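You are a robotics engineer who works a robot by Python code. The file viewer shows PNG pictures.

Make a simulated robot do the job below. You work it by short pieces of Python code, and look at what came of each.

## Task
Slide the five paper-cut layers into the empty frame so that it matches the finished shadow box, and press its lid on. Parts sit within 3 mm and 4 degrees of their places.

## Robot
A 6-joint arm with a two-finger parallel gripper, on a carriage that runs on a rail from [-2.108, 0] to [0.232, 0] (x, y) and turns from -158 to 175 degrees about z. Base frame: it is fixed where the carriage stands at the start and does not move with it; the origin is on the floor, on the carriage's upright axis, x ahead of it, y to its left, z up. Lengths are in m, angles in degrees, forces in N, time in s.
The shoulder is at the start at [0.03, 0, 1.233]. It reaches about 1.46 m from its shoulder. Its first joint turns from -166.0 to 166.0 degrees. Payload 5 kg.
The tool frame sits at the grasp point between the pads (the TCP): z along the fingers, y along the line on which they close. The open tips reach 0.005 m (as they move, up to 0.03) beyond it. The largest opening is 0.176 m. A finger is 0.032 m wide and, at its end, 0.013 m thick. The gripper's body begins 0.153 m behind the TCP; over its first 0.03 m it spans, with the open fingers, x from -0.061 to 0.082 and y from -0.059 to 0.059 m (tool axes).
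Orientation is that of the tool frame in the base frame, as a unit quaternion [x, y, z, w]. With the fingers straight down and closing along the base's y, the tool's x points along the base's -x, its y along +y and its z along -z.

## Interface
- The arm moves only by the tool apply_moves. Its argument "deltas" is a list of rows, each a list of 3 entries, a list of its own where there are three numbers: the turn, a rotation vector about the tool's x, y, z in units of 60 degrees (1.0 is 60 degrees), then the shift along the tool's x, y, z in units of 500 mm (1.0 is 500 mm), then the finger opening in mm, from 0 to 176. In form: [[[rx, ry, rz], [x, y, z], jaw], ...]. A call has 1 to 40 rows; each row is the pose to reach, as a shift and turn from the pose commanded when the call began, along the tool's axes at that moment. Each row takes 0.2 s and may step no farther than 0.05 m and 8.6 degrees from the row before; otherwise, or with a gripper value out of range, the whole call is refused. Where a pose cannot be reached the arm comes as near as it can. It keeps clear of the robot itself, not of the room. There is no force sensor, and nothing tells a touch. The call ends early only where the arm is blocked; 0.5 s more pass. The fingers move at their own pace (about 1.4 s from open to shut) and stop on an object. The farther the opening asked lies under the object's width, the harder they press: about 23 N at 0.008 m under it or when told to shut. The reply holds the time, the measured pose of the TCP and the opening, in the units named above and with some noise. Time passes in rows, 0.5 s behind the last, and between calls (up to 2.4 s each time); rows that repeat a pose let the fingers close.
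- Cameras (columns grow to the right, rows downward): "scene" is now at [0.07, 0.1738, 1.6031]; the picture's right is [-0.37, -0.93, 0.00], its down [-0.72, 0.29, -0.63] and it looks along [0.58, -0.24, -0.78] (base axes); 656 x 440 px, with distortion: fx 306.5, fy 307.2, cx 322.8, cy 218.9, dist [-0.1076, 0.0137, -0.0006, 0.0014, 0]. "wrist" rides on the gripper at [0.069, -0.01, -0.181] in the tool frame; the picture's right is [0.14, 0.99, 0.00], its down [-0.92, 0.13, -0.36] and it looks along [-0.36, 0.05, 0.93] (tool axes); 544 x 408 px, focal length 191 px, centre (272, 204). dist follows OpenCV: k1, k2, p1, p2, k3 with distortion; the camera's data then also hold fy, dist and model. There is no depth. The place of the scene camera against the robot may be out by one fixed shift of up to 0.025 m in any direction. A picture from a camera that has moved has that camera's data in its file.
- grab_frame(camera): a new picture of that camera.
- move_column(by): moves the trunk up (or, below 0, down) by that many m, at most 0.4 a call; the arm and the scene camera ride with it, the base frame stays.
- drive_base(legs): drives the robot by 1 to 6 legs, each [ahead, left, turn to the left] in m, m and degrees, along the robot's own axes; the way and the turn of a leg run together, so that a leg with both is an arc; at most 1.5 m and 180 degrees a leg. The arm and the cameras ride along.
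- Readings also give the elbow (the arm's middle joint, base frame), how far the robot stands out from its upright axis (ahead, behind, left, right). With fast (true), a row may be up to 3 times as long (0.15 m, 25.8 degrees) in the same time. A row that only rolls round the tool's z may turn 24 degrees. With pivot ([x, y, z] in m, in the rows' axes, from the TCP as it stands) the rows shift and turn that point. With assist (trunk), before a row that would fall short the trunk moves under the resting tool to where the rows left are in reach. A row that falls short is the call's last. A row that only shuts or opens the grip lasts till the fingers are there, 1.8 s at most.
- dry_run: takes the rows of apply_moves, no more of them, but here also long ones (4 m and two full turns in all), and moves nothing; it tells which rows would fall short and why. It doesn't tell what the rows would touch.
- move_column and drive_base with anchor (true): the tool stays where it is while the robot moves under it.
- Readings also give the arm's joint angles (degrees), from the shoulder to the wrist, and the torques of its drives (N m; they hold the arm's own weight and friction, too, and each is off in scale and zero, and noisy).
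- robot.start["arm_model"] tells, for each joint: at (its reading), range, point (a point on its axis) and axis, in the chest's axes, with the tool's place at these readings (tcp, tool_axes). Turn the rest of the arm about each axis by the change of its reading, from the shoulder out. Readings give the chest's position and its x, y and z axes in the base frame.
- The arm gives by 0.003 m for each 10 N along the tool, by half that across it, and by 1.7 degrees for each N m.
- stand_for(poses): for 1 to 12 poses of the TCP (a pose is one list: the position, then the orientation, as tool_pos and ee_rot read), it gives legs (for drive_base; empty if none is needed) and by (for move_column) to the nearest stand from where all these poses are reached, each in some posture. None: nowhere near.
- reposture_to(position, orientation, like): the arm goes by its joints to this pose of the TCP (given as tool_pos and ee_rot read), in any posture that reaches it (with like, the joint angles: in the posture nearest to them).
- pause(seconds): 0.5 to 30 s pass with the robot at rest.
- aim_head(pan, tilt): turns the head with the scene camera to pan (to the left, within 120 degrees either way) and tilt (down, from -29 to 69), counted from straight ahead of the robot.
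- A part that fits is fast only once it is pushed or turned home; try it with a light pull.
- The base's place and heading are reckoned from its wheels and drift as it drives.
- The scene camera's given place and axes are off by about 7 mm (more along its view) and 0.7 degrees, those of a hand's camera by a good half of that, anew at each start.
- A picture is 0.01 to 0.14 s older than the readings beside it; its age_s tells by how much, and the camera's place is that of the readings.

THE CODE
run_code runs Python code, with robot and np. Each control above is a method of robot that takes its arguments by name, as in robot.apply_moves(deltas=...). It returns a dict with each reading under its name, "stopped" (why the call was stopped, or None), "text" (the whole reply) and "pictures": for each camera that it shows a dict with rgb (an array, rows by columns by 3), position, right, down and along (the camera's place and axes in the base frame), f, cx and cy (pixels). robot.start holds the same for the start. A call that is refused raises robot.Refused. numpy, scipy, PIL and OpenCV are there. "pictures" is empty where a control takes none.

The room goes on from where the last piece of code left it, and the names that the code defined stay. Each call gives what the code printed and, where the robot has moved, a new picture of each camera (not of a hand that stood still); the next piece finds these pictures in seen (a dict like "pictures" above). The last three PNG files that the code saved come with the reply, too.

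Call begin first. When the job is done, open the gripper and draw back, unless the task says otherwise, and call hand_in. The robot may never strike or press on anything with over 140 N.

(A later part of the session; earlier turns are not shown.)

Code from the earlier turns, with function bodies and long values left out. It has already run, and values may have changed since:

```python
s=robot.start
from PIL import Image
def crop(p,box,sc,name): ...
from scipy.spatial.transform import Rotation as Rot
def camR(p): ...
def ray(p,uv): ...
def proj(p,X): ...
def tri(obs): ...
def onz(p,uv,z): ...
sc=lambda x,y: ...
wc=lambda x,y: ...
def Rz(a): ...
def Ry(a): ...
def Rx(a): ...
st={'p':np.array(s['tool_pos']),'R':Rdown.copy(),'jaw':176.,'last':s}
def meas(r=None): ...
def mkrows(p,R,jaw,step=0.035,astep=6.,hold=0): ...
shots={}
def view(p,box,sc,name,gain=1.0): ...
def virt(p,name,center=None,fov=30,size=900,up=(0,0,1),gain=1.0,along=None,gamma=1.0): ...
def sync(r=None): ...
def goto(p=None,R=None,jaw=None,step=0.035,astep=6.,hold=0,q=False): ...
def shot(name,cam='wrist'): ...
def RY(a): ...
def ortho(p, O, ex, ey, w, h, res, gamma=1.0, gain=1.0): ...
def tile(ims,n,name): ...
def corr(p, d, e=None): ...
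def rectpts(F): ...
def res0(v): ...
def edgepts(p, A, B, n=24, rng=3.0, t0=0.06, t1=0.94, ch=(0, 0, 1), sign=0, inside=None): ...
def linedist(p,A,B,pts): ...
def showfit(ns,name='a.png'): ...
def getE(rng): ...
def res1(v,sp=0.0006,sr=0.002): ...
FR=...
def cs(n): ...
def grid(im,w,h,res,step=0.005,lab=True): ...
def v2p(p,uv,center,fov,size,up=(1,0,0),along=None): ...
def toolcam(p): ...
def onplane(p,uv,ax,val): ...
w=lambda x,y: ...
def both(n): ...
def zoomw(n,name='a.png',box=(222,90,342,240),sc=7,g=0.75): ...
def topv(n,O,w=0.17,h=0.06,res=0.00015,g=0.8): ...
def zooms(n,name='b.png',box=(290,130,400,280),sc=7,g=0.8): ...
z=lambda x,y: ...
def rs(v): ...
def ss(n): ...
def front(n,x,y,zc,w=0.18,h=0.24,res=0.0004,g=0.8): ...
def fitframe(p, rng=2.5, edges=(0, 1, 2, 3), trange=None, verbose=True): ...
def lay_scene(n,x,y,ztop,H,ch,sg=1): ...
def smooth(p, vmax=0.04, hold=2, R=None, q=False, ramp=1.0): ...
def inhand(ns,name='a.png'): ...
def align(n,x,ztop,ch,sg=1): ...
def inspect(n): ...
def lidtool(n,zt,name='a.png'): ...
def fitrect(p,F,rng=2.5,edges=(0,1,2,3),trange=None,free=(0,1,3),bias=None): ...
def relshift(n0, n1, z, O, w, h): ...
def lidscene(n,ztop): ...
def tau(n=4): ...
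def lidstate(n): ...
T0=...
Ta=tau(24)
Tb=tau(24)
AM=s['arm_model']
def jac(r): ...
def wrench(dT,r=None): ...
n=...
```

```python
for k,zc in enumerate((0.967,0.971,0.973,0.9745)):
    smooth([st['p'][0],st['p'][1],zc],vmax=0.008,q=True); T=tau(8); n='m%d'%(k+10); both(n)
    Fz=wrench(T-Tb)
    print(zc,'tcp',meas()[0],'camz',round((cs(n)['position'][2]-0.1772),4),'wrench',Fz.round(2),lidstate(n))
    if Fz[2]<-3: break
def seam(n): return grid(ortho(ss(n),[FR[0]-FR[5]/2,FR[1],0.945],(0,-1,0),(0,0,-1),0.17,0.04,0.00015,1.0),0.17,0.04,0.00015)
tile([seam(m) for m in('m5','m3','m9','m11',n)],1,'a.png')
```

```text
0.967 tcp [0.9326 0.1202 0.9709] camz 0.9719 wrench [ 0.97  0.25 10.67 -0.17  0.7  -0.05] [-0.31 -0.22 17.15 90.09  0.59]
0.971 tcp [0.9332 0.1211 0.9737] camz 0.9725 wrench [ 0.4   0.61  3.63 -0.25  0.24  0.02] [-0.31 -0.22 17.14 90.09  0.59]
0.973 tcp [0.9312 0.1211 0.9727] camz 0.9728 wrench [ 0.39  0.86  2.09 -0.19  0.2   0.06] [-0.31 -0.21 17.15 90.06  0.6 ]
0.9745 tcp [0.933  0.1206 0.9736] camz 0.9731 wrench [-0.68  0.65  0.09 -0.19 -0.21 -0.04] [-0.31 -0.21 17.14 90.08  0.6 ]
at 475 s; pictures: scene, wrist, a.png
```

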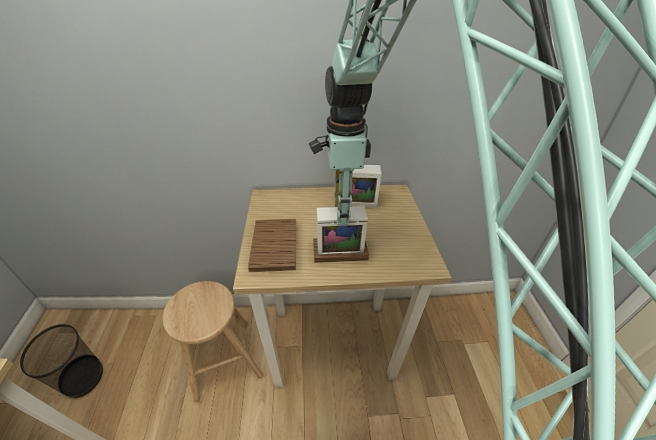

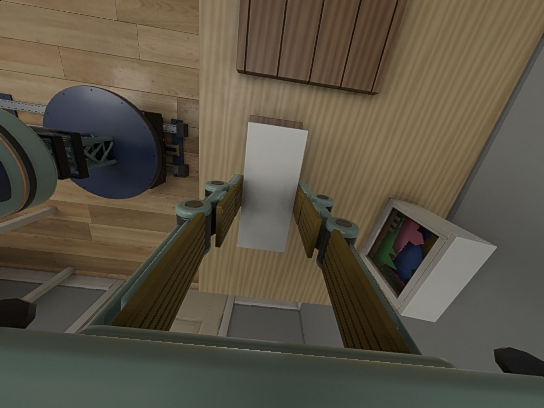

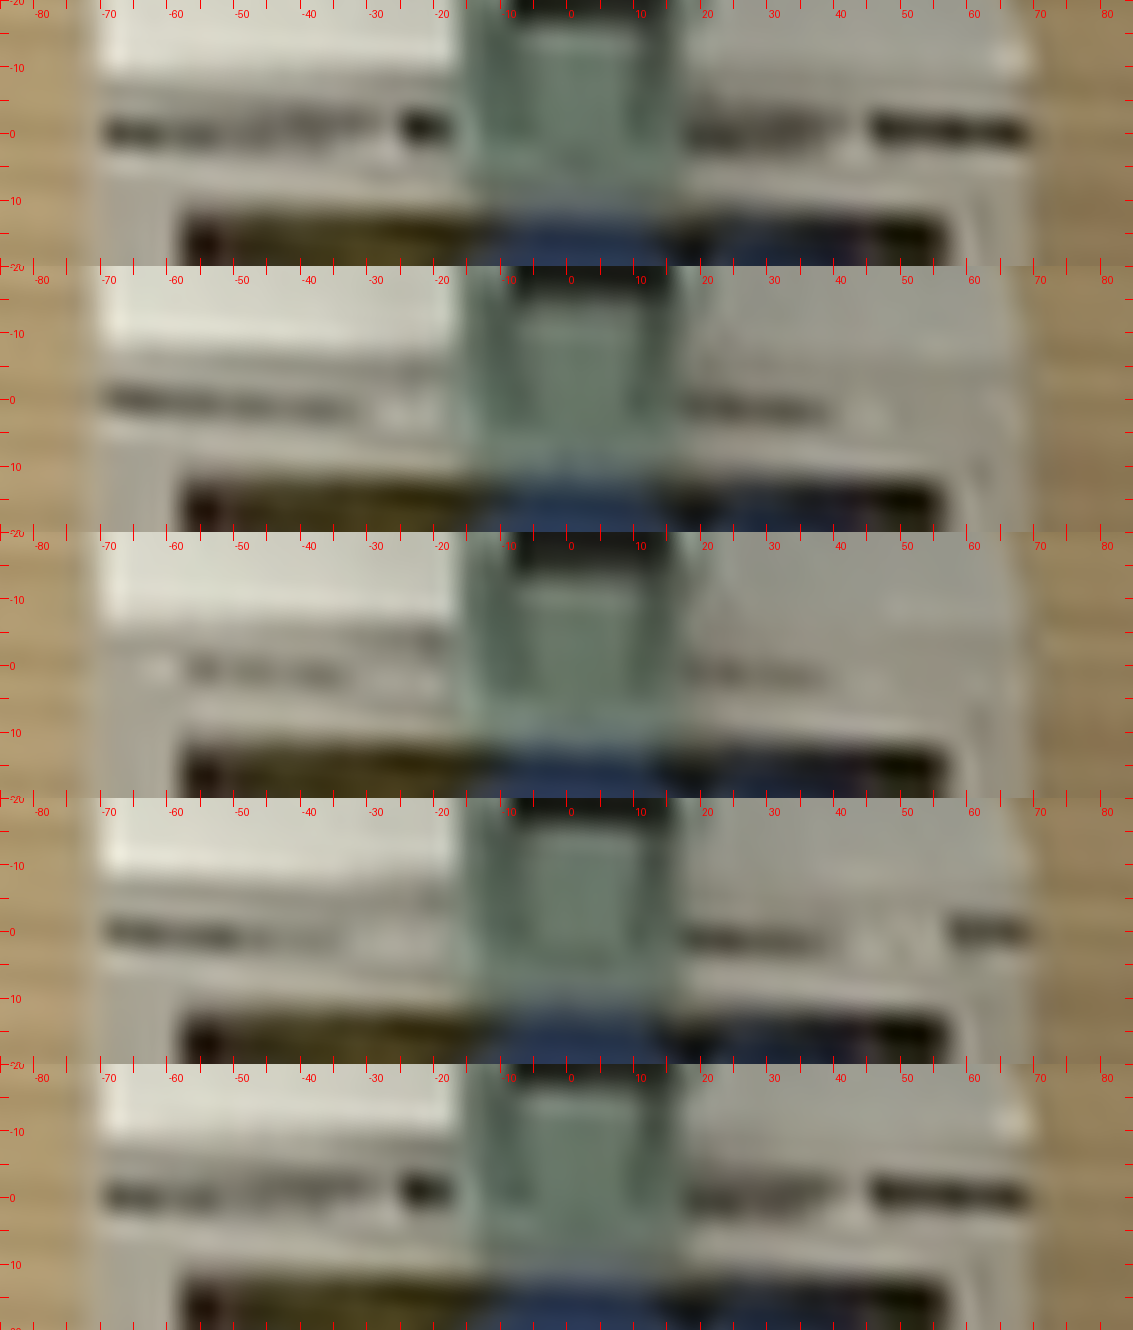

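```python
P0=st['p'].copy(); print(P0)
def probe(dx,dy,zc=0.9695,zup=0.977):
    smooth([st['p'][0],st['p'][1],zup],vmax=0.01,q=True,hold=0,ramp=0.6)
    smooth([P0[0]+dx/1000,P0[1]+dy/1000,zup],vmax=0.01,q=True,hold=1,ramp=0.6)
    smooth([P0[0]+dx/1000,P0[1]+dy/1000,zc],vmax=0.008,q=True,ramp=0.6); T=tau(10); n='pr%g_%g'%(dx,dy); both(n)
    print((dx,dy),'tcp',meas()[0],'camz',round((cs(n)['position'][2]-0.1772),4),'wrench',wrench(T-Tb).round(2),'wrist tau',(T-Tb)[4:].round(2),lidstate(n)); return n
ns=[probe(*d) for d in((0,0),(2.5,0),(-2.5,0),(1,0),(-1,0),(0,1),(0,-1))]
tile([seam(m) for m in ns],1,'a.png')
```

```text
[0.9326 0.121  0.9745]
(0, 0) tcp [0.9318 0.1205 0.9728] camz 0.9726 wrench [-1.04 -0.55  7.2   0.28 -0.34  0.03] wrist tau [-0.03 -0.    0.03] [-0.3  -0.19 17.13 90.05  0.58]
(2.5, 0) tcp [0.9326 0.1207 0.9743] camz 0.9741 wrench [-0.68  0.29 10.21 -0.18 -0.07 -0.01] wrist tau [ 0.02 -0.17 -0.01] [-0.29 -0.27 17.01 90.05  0.65]
(-2.5, 0) tcp [0.9305 0.121  0.9729] camz 0.9734 wrench [-1.27 -0.02 10.21 -0.09 -0.01  0.  ] wrist tau [ 0.01 -0.47  0.  ] [-0.31 -0.13 17.13 90.    0.59]
(1, 0) tcp [0.9342 0.1208 0.9731] camz 0.9725 wrench [ 1.23 -0.17  7.65 -0.02  0.4   0.07] wrist tau [0.11 0.02 0.07] [-0.31 -0.19 17.12 89.99  0.6 ]
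(-1, 0) tcp [0.9306 0.121  0.9738] camz 0.9741 wrench [-0.24  0.3  10.19 -0.22  0.24  0.02] wrist tau [ 0.05 -0.35  0.02] [-0.3  -0.16 17.09 90.    0.59]
(0, 1) tcp [0.9342 0.1225 0.9732] camz 0.9726 wrench [ 0.68 -0.33  6.76  0.1   0.3   0.06] wrist tau [ 0.04 -0.05  0.05] [-0.34 -0.16 17.54 90.02  0.65]
(0, -1) tcp [0.9317 0.1204 0.9724] camz 0.9719 wrench [-0.04 -0.07  7.07  0.02  0.05 -0.02] wrist tau [-0.02 -0.05 -0.02] [-0.16 -0.16 17.3  90.01  0.67]
at 545 s; pictures: scene, wrist, a.png
```

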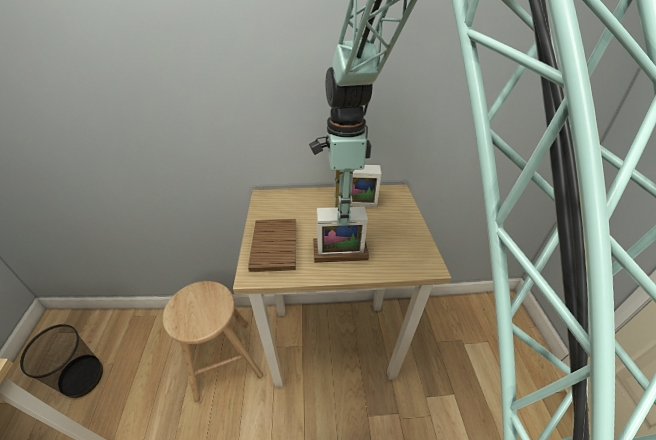

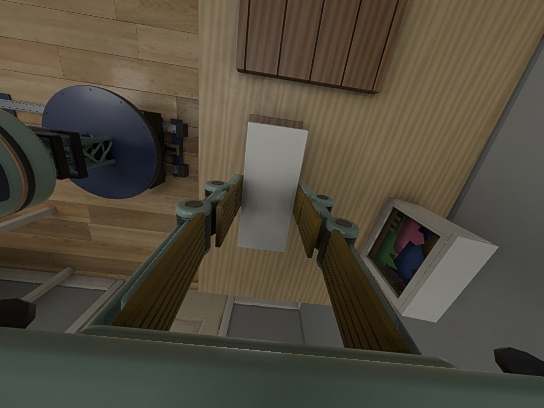

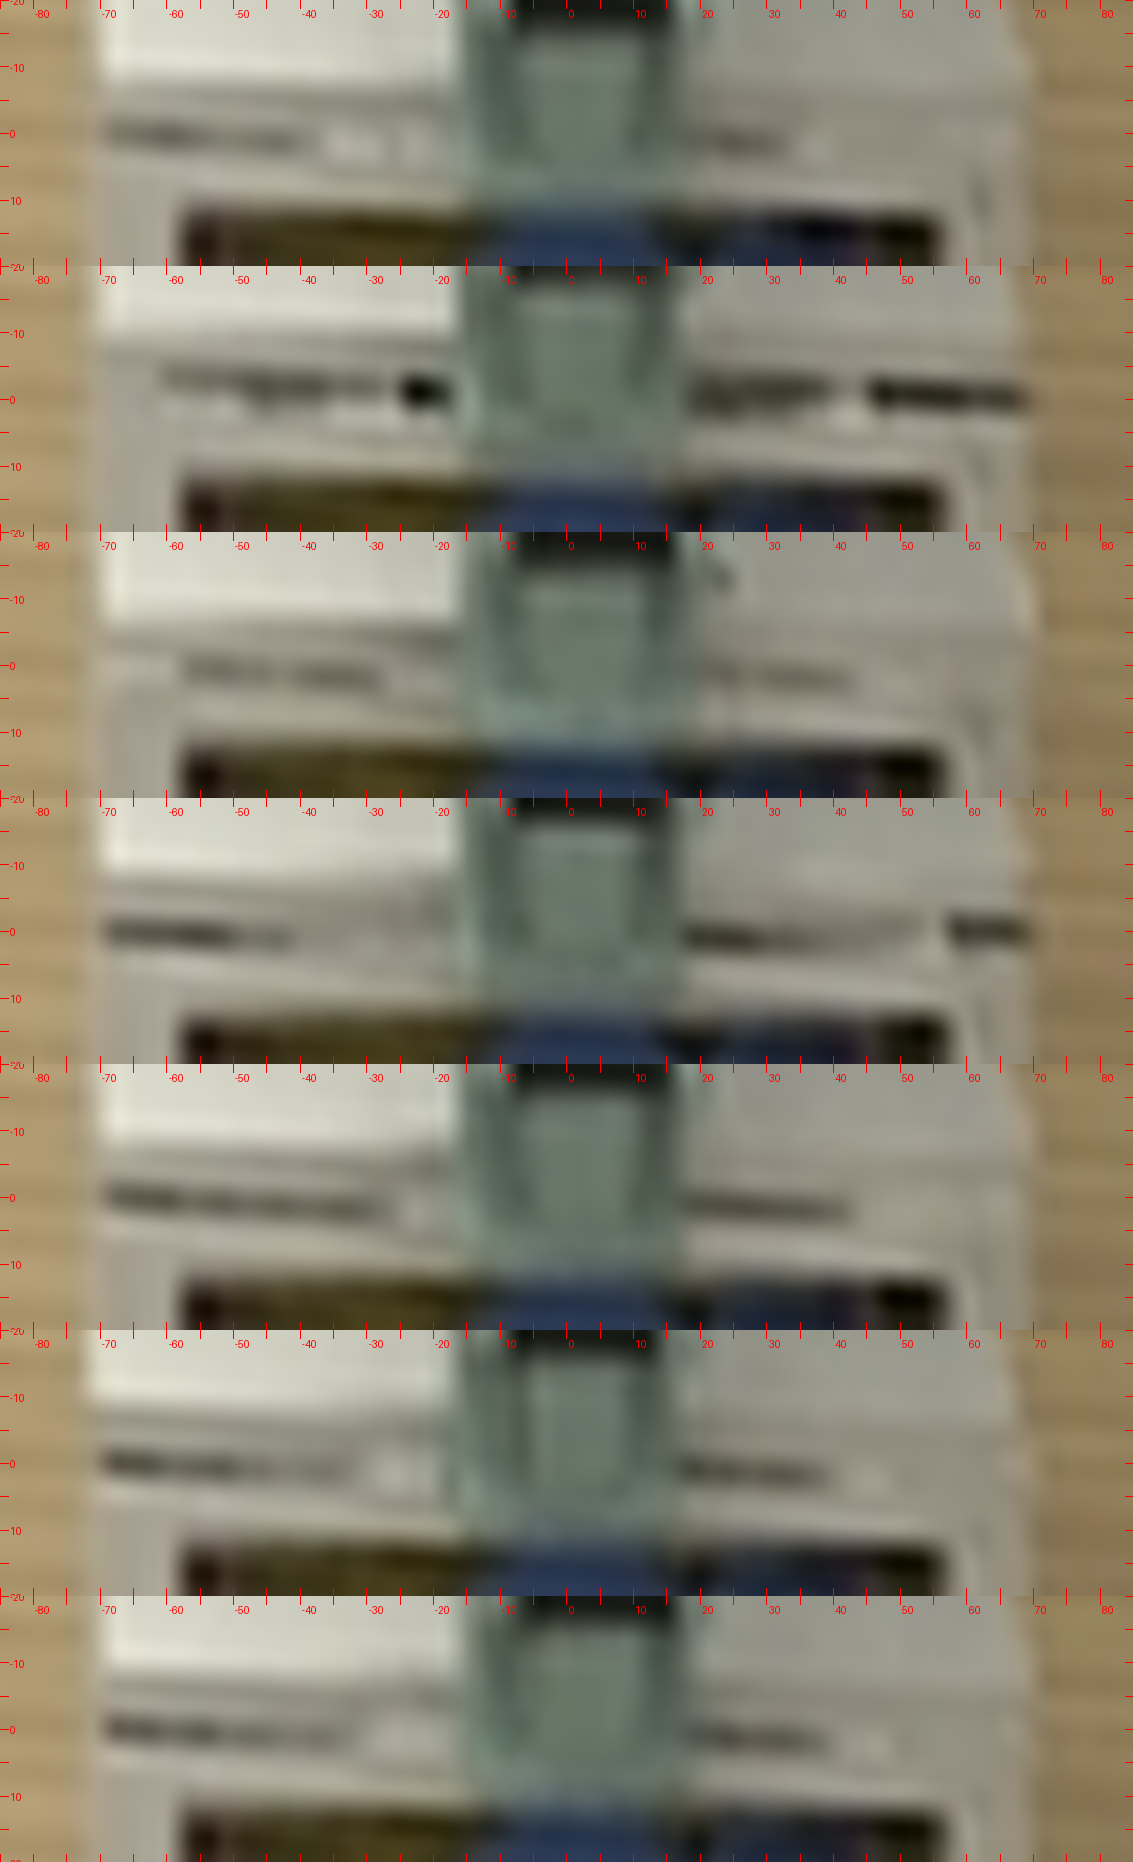

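```python
smooth([st['p'][0],st['p'][1],0.977],vmax=0.01,q=True,hold=0,ramp=0.6)
smooth([P0[0]+0.0006,P0[1]-0.0002,0.977],vmax=0.01,q=True,hold=1,ramp=0.6)
smooth([P0[0]+0.0006,P0[1]-0.0002,0.9725],vmax=0.008,q=True,ramp=0.6); print(wrench(tau(6)-Tb).round(2)); both('k0')
goto(jaw=76,hold=3); both('k1'); print(wrench(tau(6)-Tb).round(2))
goto(st['p']+[0,0,0.025],step=0.008,hold=2); both('k2')
print(lidstate('k0'),lidstate('k1'))
tile([seam(m) for m in('k0','k1','k2')],1,'a.png')
```

```text
[-0.42  0.24  0.97  0.05  0.02  0.08]
t 553.4 pos [0.9329 0.1204 0.9742] err mm [-0.3 -0.4  1.7] rot err [ 0.16  0.   -0.2 ] w 0.0756 q [-9.5, 33.2, 0.0, 106.2, 0.1, 40.6, 99.3]
[0.79 0.   0.79 0.17 0.3  0.05]
t 557.9 pos [0.9323 0.1193 0.9969] err mm [-0.9 -1.5 -0.6] rot err [ 0.16  0.   -0.2 ] w 0.0756 q [-9.5, 31.7, 0.0, 105.3, 0.1, 43.0, 99.3]
[-0.33 -0.16 17.51 90.01  0.63] [-0.31 -0.16 19.44 90.01  0.79]
at 558 s; pictures: scene, wrist, a.png
```

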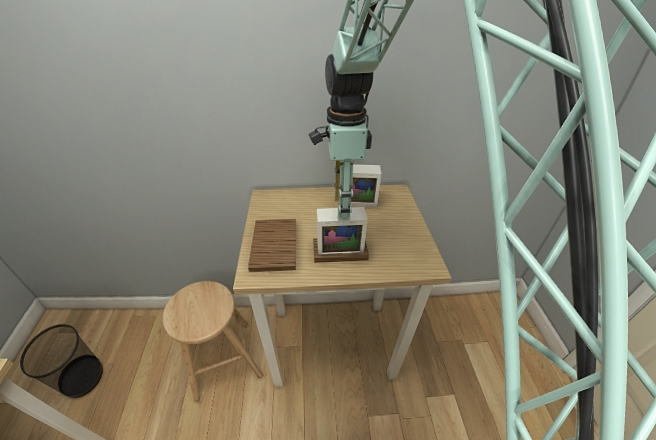

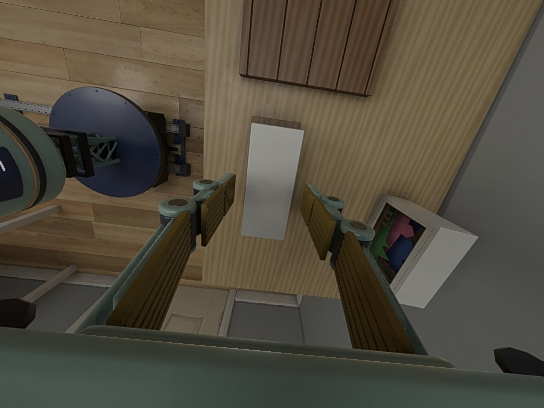

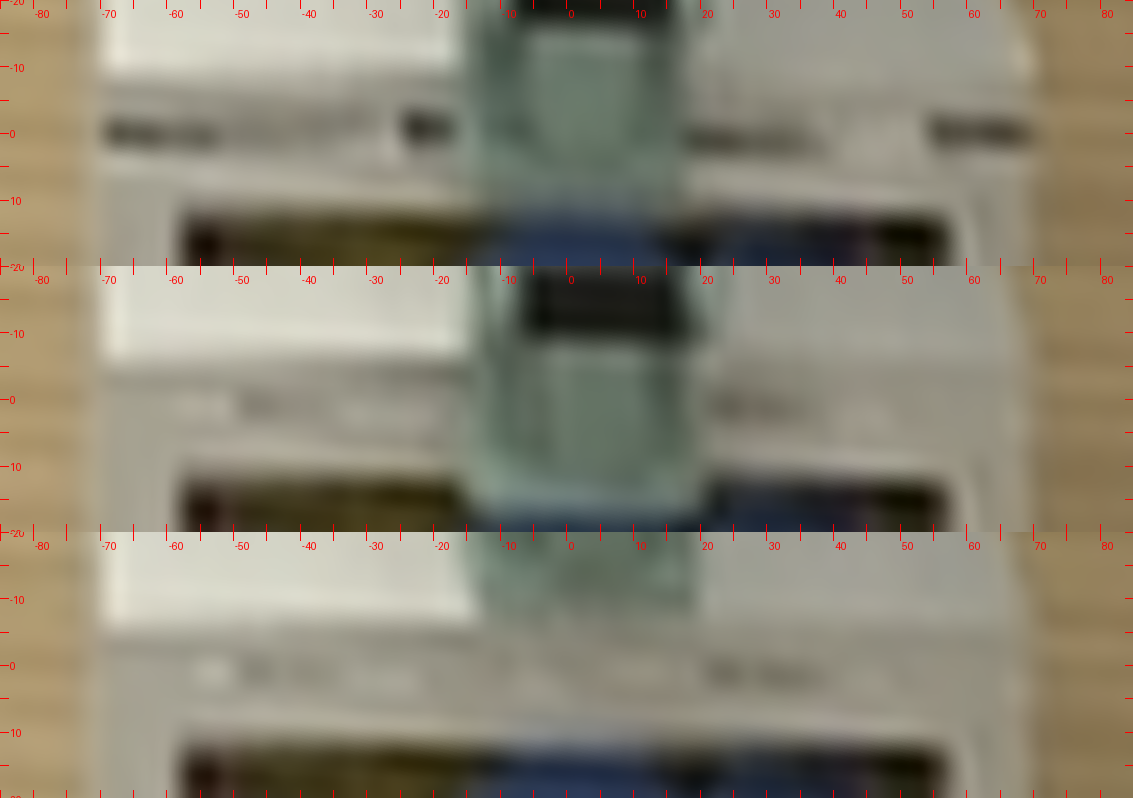

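```python
goto(jaw=0,hold=4)
goto([FR[0],FR[1]+0.0003,0.986],step=0.005,hold=2); Tc=tau(12); both('k3')
for k,zc in enumerate((0.981,0.978,0.975,0.972,0.969,0.966,0.963)):
    smooth([st['p'][0],st['p'][1],zc],vmax=0.008,q=True,ramp=0.6); T=tau(4); n='k%d'%(k+4); both(n)
    Fz=wrench(T-Tc)
    print(zc,'tcp',meas()[0],'camz',round((cs(n)['position'][2]-0.1772),4),'wrench',Fz.round(2),'w',st['last']['gripper_width'])
    if Fz[2]>27: break
tile([seam(m) for m in('k3','k5','k7',n)],1,'a.png')
```

```text
t 559.6 pos [0.9324 0.1193 0.9964] err mm [-0.8 -1.5 -1.1] rot err [ 0.16  0.   -0.2 ] w 0.0 q [-9.5, 31.7, 0.0, 105.3, 0.1, 42.9, 99.3]
t 560.8 pos [0.932  0.1203 0.9861] err mm [-0.8 -0.3  0.1] rot err [ 0.16  0.   -0.2 ] w 0.0 q [-9.5, 32.4, 0.0, 105.8, 0.1, 41.8, 99.3]
0.981 tcp [0.933  0.1208 0.981 ] camz 0.9819 wrench [ 0.45 -0.19 -1.15  0.03  0.07 -0.1 ] w 0.0
0.978 tcp [0.933  0.1206 0.979 ] camz 0.9792 wrench [ 2.05 -0.31  2.41  0.    0.78 -0.1 ] w 0.0
0.975 tcp [0.933  0.1206 0.9789] camz 0.9792 wrench [ 0.74 -0.6   9.82  0.08  0.51 -0.13] w 0.0
0.972 tcp [0.933  0.1206 0.9789] camz 0.9791 wrench [-0.1  -0.1  16.5  -0.21  0.47 -0.05] w 0.0
0.969 tcp [0.933  0.1206 0.9788] camz 0.9791 wrench [ 0.66 -0.16 23.93 -0.17  1.07 -0.06] w 0.0
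0.966 tcp [0.933  0.1206 0.9788] camz 0.9776 wrench [-0.49 -0.32 30.65 -0.07  0.76 -0.02] w 0.0
at 588 s; pictures: scene, wrist, a.png
```

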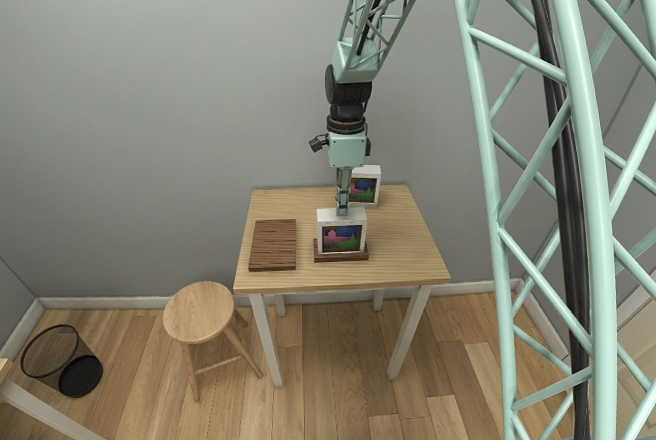

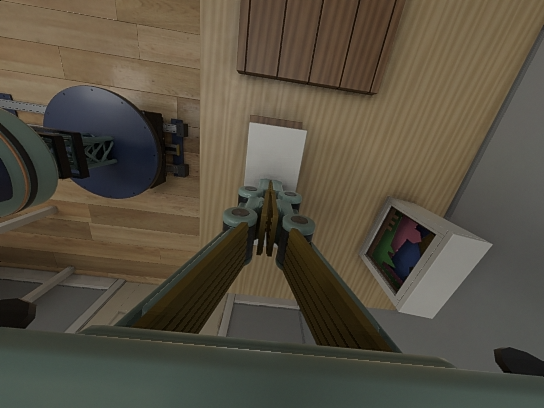

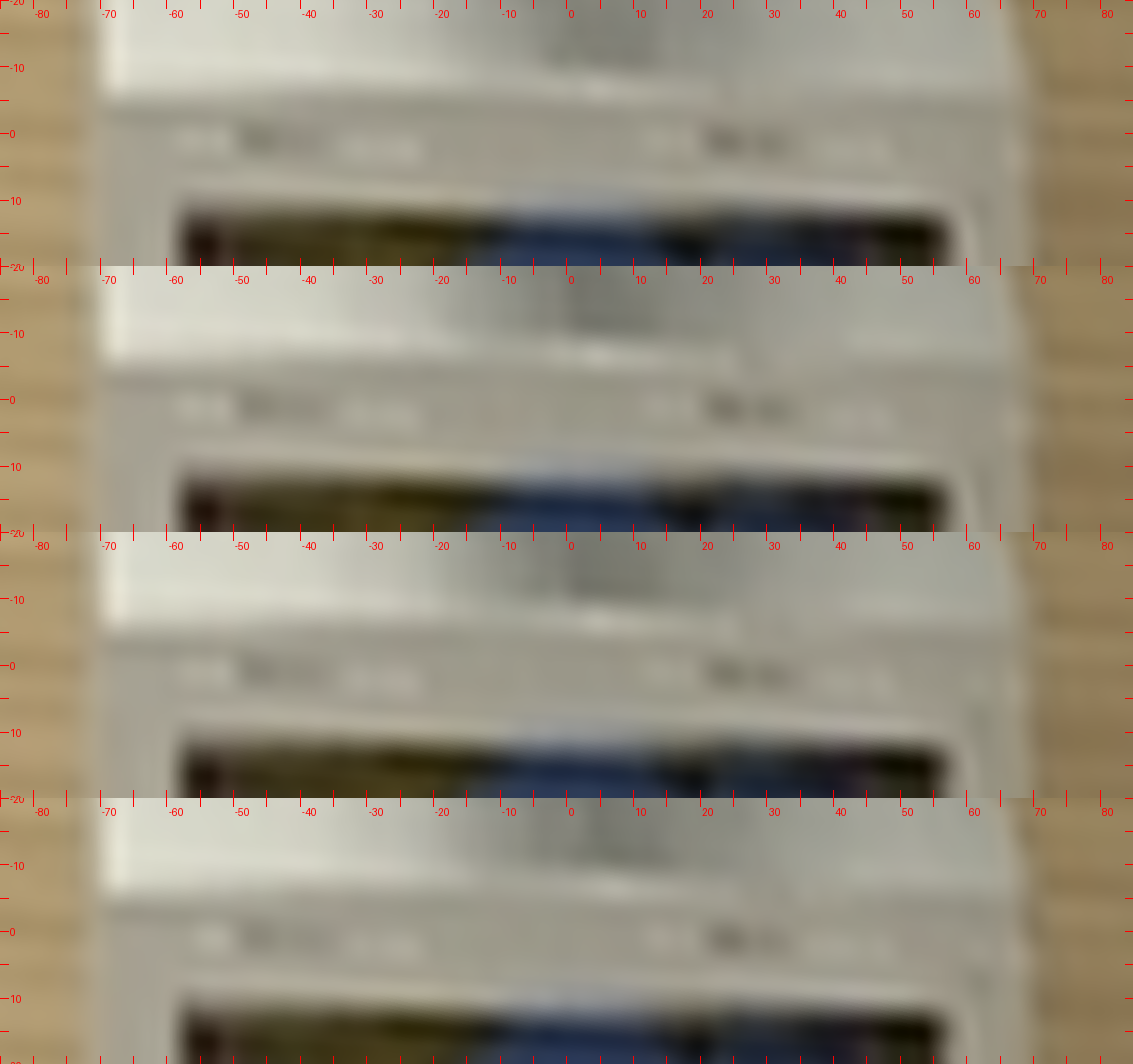

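```python
smooth([st['p'][0],st['p'][1],0.995],vmax=0.015,q=True)
goto(jaw=74,hold=3); both('j0')
F,sd=fitrect(toolcam(shots['j0']),[0,0,0.042,np.pi/2,FR[4],FR[5]],rng=2,free=(0,1,2,3),bias=-0.18); print(F[:3]*1000,np.degrees(F[3]),sd)
smooth([st['p'][0]+F[1],st['p'][1]+F[0],0.9755],vmax=0.015,R=st['R']@Rz(np.degrees(F[3])-90)); Td=tau(12)
goto(jaw=61,hold=1,q=True); goto(jaw=50,hold=4); both('j1'); print(wrench(tau(8)-Td).round(2),lidstate('j1'))
for k,zc in enumerate((0.9765,0.978)):
    smooth([st['p'][0],st['p'][1],zc],vmax=0.005,q=True,ramp=0.6); T=tau(10); n='j%d'%(k+2); both(n)
    print(zc,'tcp',meas()[0],'camz',round((cs(n)['position'][2]-0.1772),4),'wrench',wrench(T-Td).round(2),lidstate(n))
tile([seam(m) for m in('j0','j1','j2','j3')],1,'a.png')
tile([front(m,FR[0]-FR[5]/2,FR[1],0.88,w=0.2,h=0.2,res=0.0003) for m in('j1','j3')],2,'b.png')
```

```text
t 593.6 pos [0.9327 0.1195 0.9959] err mm [-0.1 -1.1  0.9] rot err [ 0.16  0.   -0.2 ] w 0.0733 q [-9.5, 31.9, 0.0, 105.4, 0.1, 42.7, 99.3]
[-0.0679  0.0882 41.3762] 89.96152912336152 0.5026005229367861
t 596.5 pos [0.9336 0.1203 0.9747] err mm [ 0.7 -0.2 -0.8] rot err [ 0.16  0.   -0.24] w 0.0733 tau [2.91, -54.81, -5.03, -18.25, 0.03, 0.16, -0.37]
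t 605.0 pos [0.9336 0.1203 0.9747] err mm [ 0.7 -0.2 -0.8] rot err [ 0.16  0.   -0.24] w 0.0581 q [-9.5, 33.1, 0.0, 106.1, 0.1, 40.8, 99.3]
[-2.19 -0.39 -0.12  0.04 -0.84 -0.08] [-0.28 -0.17 21.63 90.05  0.64]
0.9765 tcp [0.9336 0.1203 0.9748] camz 0.9749 wrench [-0.25  0.03 -2.37 -0.05 -0.07  0.01] [-0.28 -0.17 21.62 90.03  0.62]
0.978 tcp [0.9337 0.1206 0.9758] camz 0.9765 wrench [-1.99 -0.36 -2.36 -0.13 -0.73 -0.07] [-0.29 -0.16 21.64 90.03  0.63]
at 623 s; pictures: scene, wrist, a.png, b.png
```

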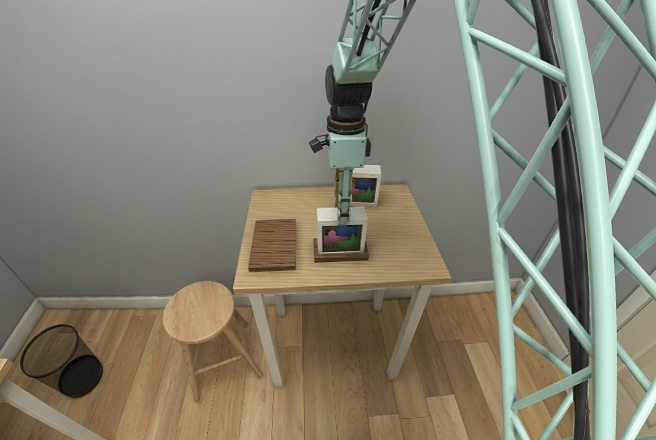

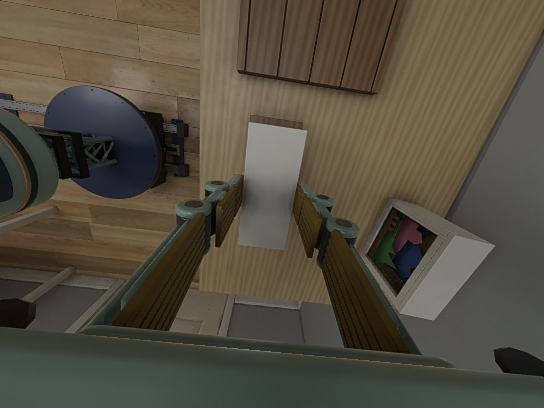

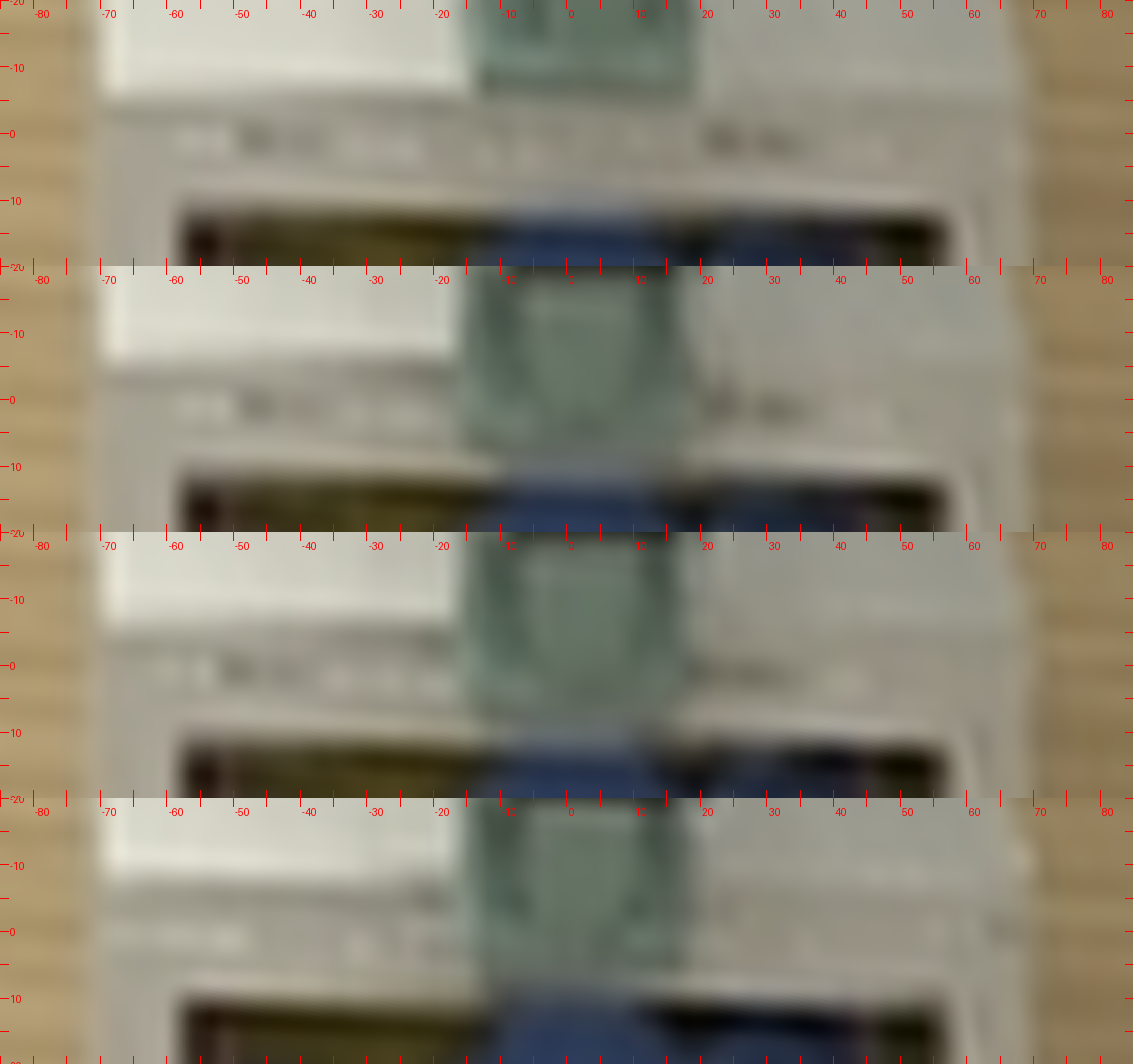

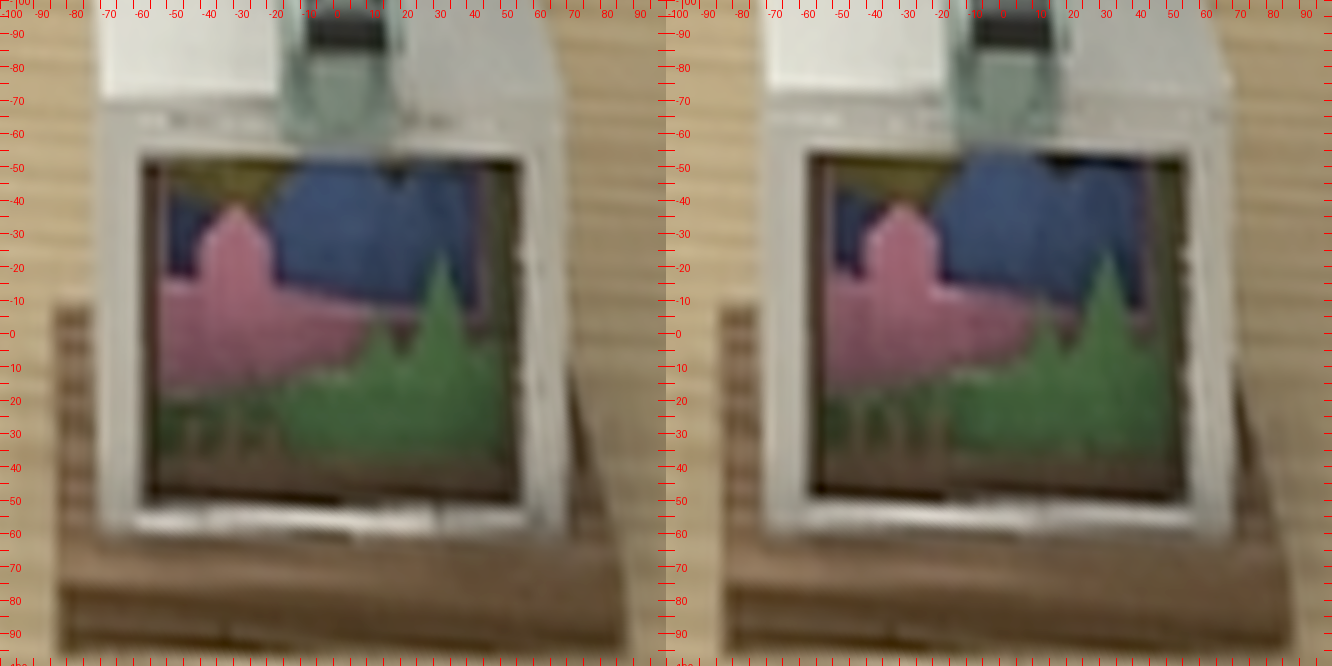

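```python
smooth([st['p'][0],st['p'][1],0.9750],vmax=0.005,ramp=0.6)
goto(jaw=76,hold=3)
goto(st['p']+[0,0,0.025],step=0.008,hold=1)
goto(jaw=0,hold=4,q=True)
goto([FR[0],FR[1]+0.0003,0.985],step=0.005,hold=1,q=True)
smooth([st['p'][0],st['p'][1],0.969],vmax=0.008,ramp=0.6); print(wrench(tau(3)-Tc).round(1))
smooth([st['p'][0],st['p'][1],1.0],vmax=0.02,q=True)
goto([0.90,0.12,1.04],jaw=176,hold=2)
goto([0.86,0.12,1.04],Ry(-20)@RY(0),hold=2)
goto([0.83,0.12,0.90],hold=3); both('z0'); print(cs('z0')['position'])
a=grid(ortho(cs('z0'),[FR[0]-FR[5]/2,FR[1],0.885],(0,-1,0),(0,0,-1),0.17,0.17,0.0002,0.7),0.17,0.17,0.0002)
b=virt(cs('ref2'),None,[1.15,0.025,0.875],32,len(a),gamma=0.6)
Image.fromarray(np.hstack([a,b])).save('a.png')
```

```text
t 624.4 pos [0.9326 0.1204 0.976 ] err mm [-0.3 -0.1  1. ] rot err [ 0.16  0.   -0.24] w 0.0581 tau [4.15, -53.81, -6.31, -18.78, 0.03, 0.2, -0.52]
t 625.6 pos [0.9326 0.1204 0.976 ] err mm [-0.3 -0.1  1. ] rot err [ 0.16  0.   -0.24] w 0.0762 q [-9.5, 33.1, 0.0, 106.1, 0.1, 40.8, 99.3]
t 626.9 pos [0.9332 0.1204 0.9992] err mm [ 0.3 -0.1 -0.8] rot err [ 0.16  0.   -0.24] w 0.0762 q [-9.5, 31.5, 0.0, 105.3, 0.1, 43.1, 99.3]
t 633.5 pos [0.9328 0.1204 0.9781] err mm [-0.  -0.2  9.1] rot err [ 0.08 -0.08 -0.24] w 0.0001 tau [3.07, -37.55, -4.01, -11.52, 0.07, -0.42, -0.45]
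[-1.1 -0.  23.6 -0.3  0.4 -0.1]
t 639.4 pos [0.8997 0.1204 1.0402] err mm [-0.3  0.4  0.2] rot err [ 0.24 -0.08 -0.24] w 0.1221 q [-9.9, 27.1, 0.0, 107.8, 0.3, 45.1, 99.6]
t 643.4 pos [0.8592 0.1195 1.0398] err mm [-0.8 -0.5 -0.2] rot err [-0.02 -0.04  0.11] w 0.1763 q [-12.7, 18.4, 0.0, 127.4, -16.5, 15.1, 27.7]
t 646.2 pos [0.8303 0.1204 0.8999] err mm [ 0.3  0.4 -0.1] rot err [ 0.11 -0.04  0.02] w 0.1763 q [-13.4, 29.6, 0.0, 136.1, -139.5, 6.9, 152.2]
[0.7073 0.1155 1.0439]
at 646 s; pictures: scene, wrist, a.png
```

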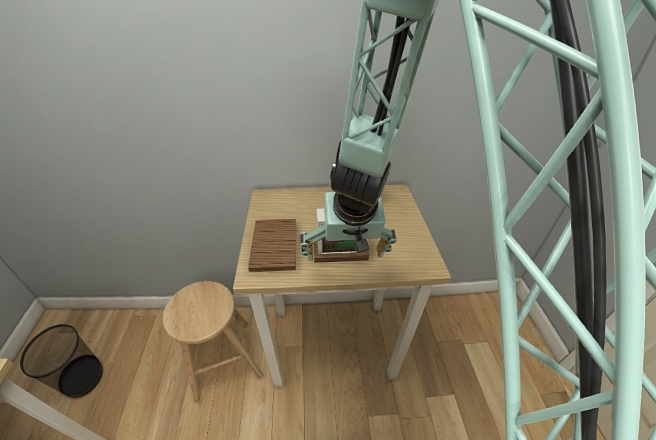

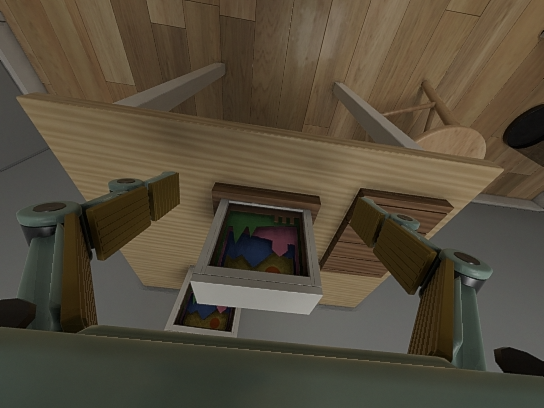

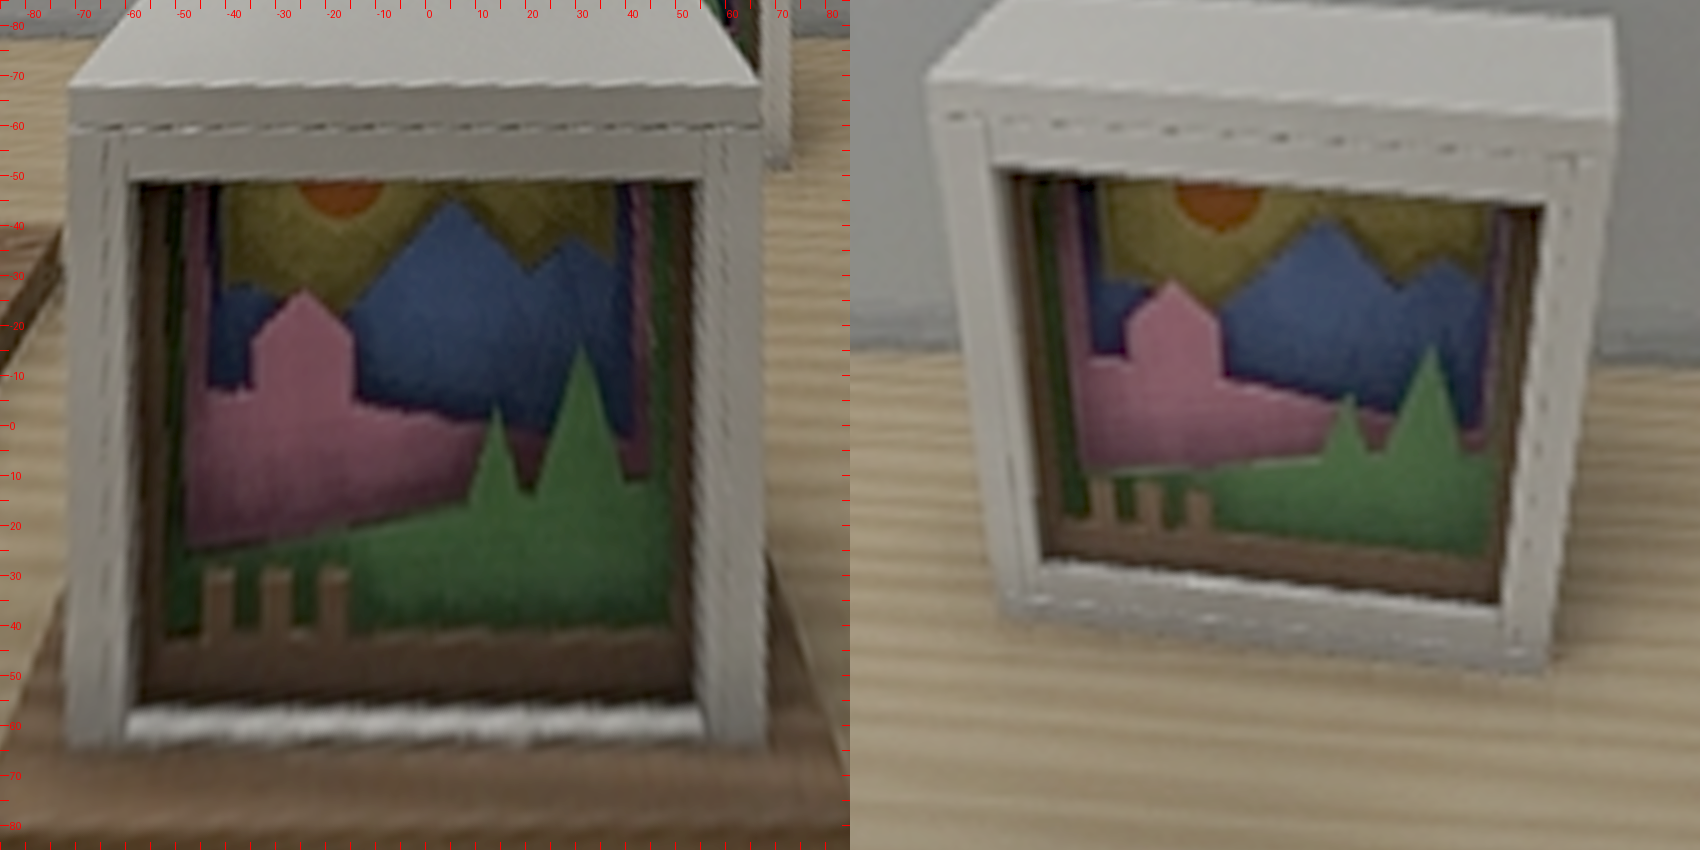

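```python
d=robot.dry_run(deltas=mkrows([0.83,0.12,1.06],st['R'],176,step=0.02))['text']; print(d)
if 'every row' in d:
    goto([0.83,0.12,1.06],step=0.02,hold=2)
    goto([0.78,0.12,1.16],RY(0),hold=3); both('z1')
    F,sd=fitrect(cs('z1'),np.r_[FR[:2],0.9525,FR[3:]],rng=1.5,bias=0.0); print(F,np.degrees(F[3]))
    crop(shots['z1s'],(220,150,460,300),6,'a.png')
```

```text
every row is in reach
t 649.1 pos [0.8302 0.1198 1.0604] err mm [ 0.2 -0.2  0.4] rot err [ 0.11 -0.04  0.02] w 0.1763 q [-13.4, 15.0, 0.0, 129.7, -16.1, 16.4, 28.0]
t 650.6 pos [0.7797 0.1202 1.1595] err mm [-0.3  0.2 -0.5] rot err [ 0.23  0.   -0.11] w 0.1763 q [-11.9, 12.2, 0.0, 114.9, 0.2, 52.9, 11.8]
[0.9322 0.1231 0.9525 0.0039 0.1394 0.0576] 0.22105272378551905
at 651 s; pictures: scene, wrist, a.png
```

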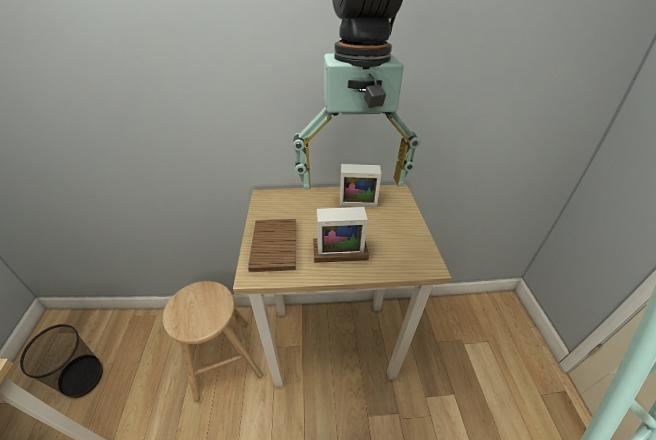

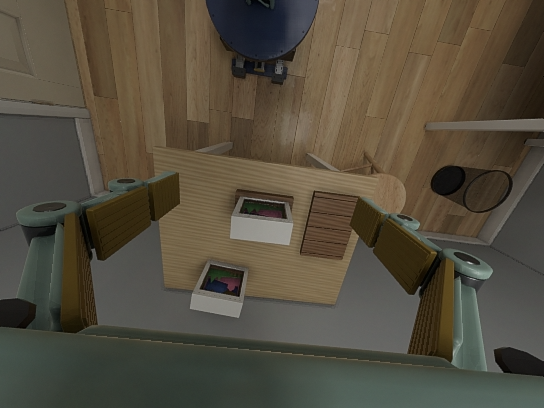

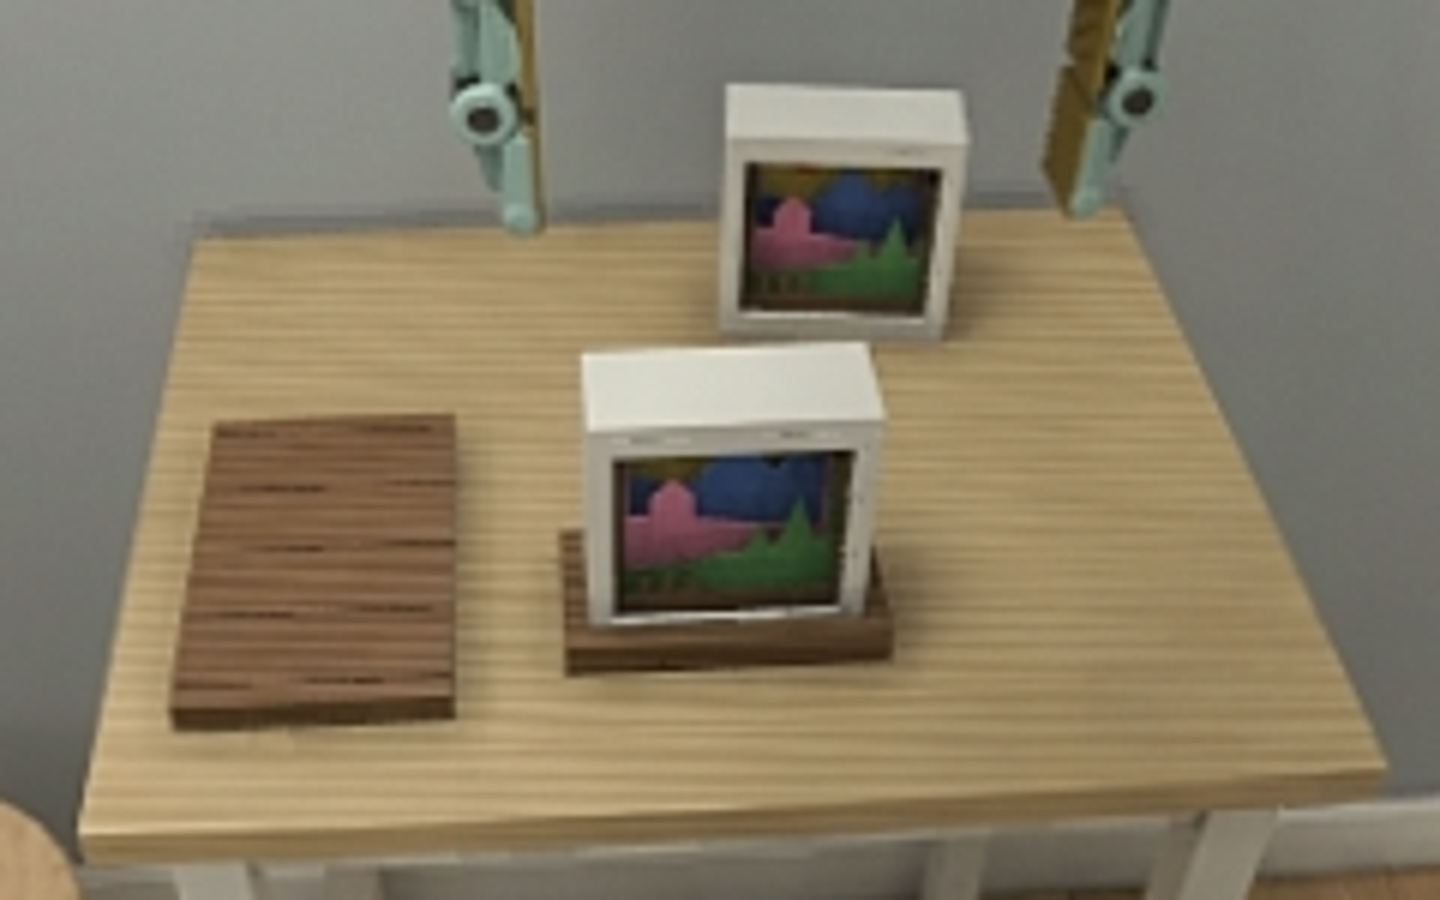

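Request:
hand_in()

```text
Handed in.
```

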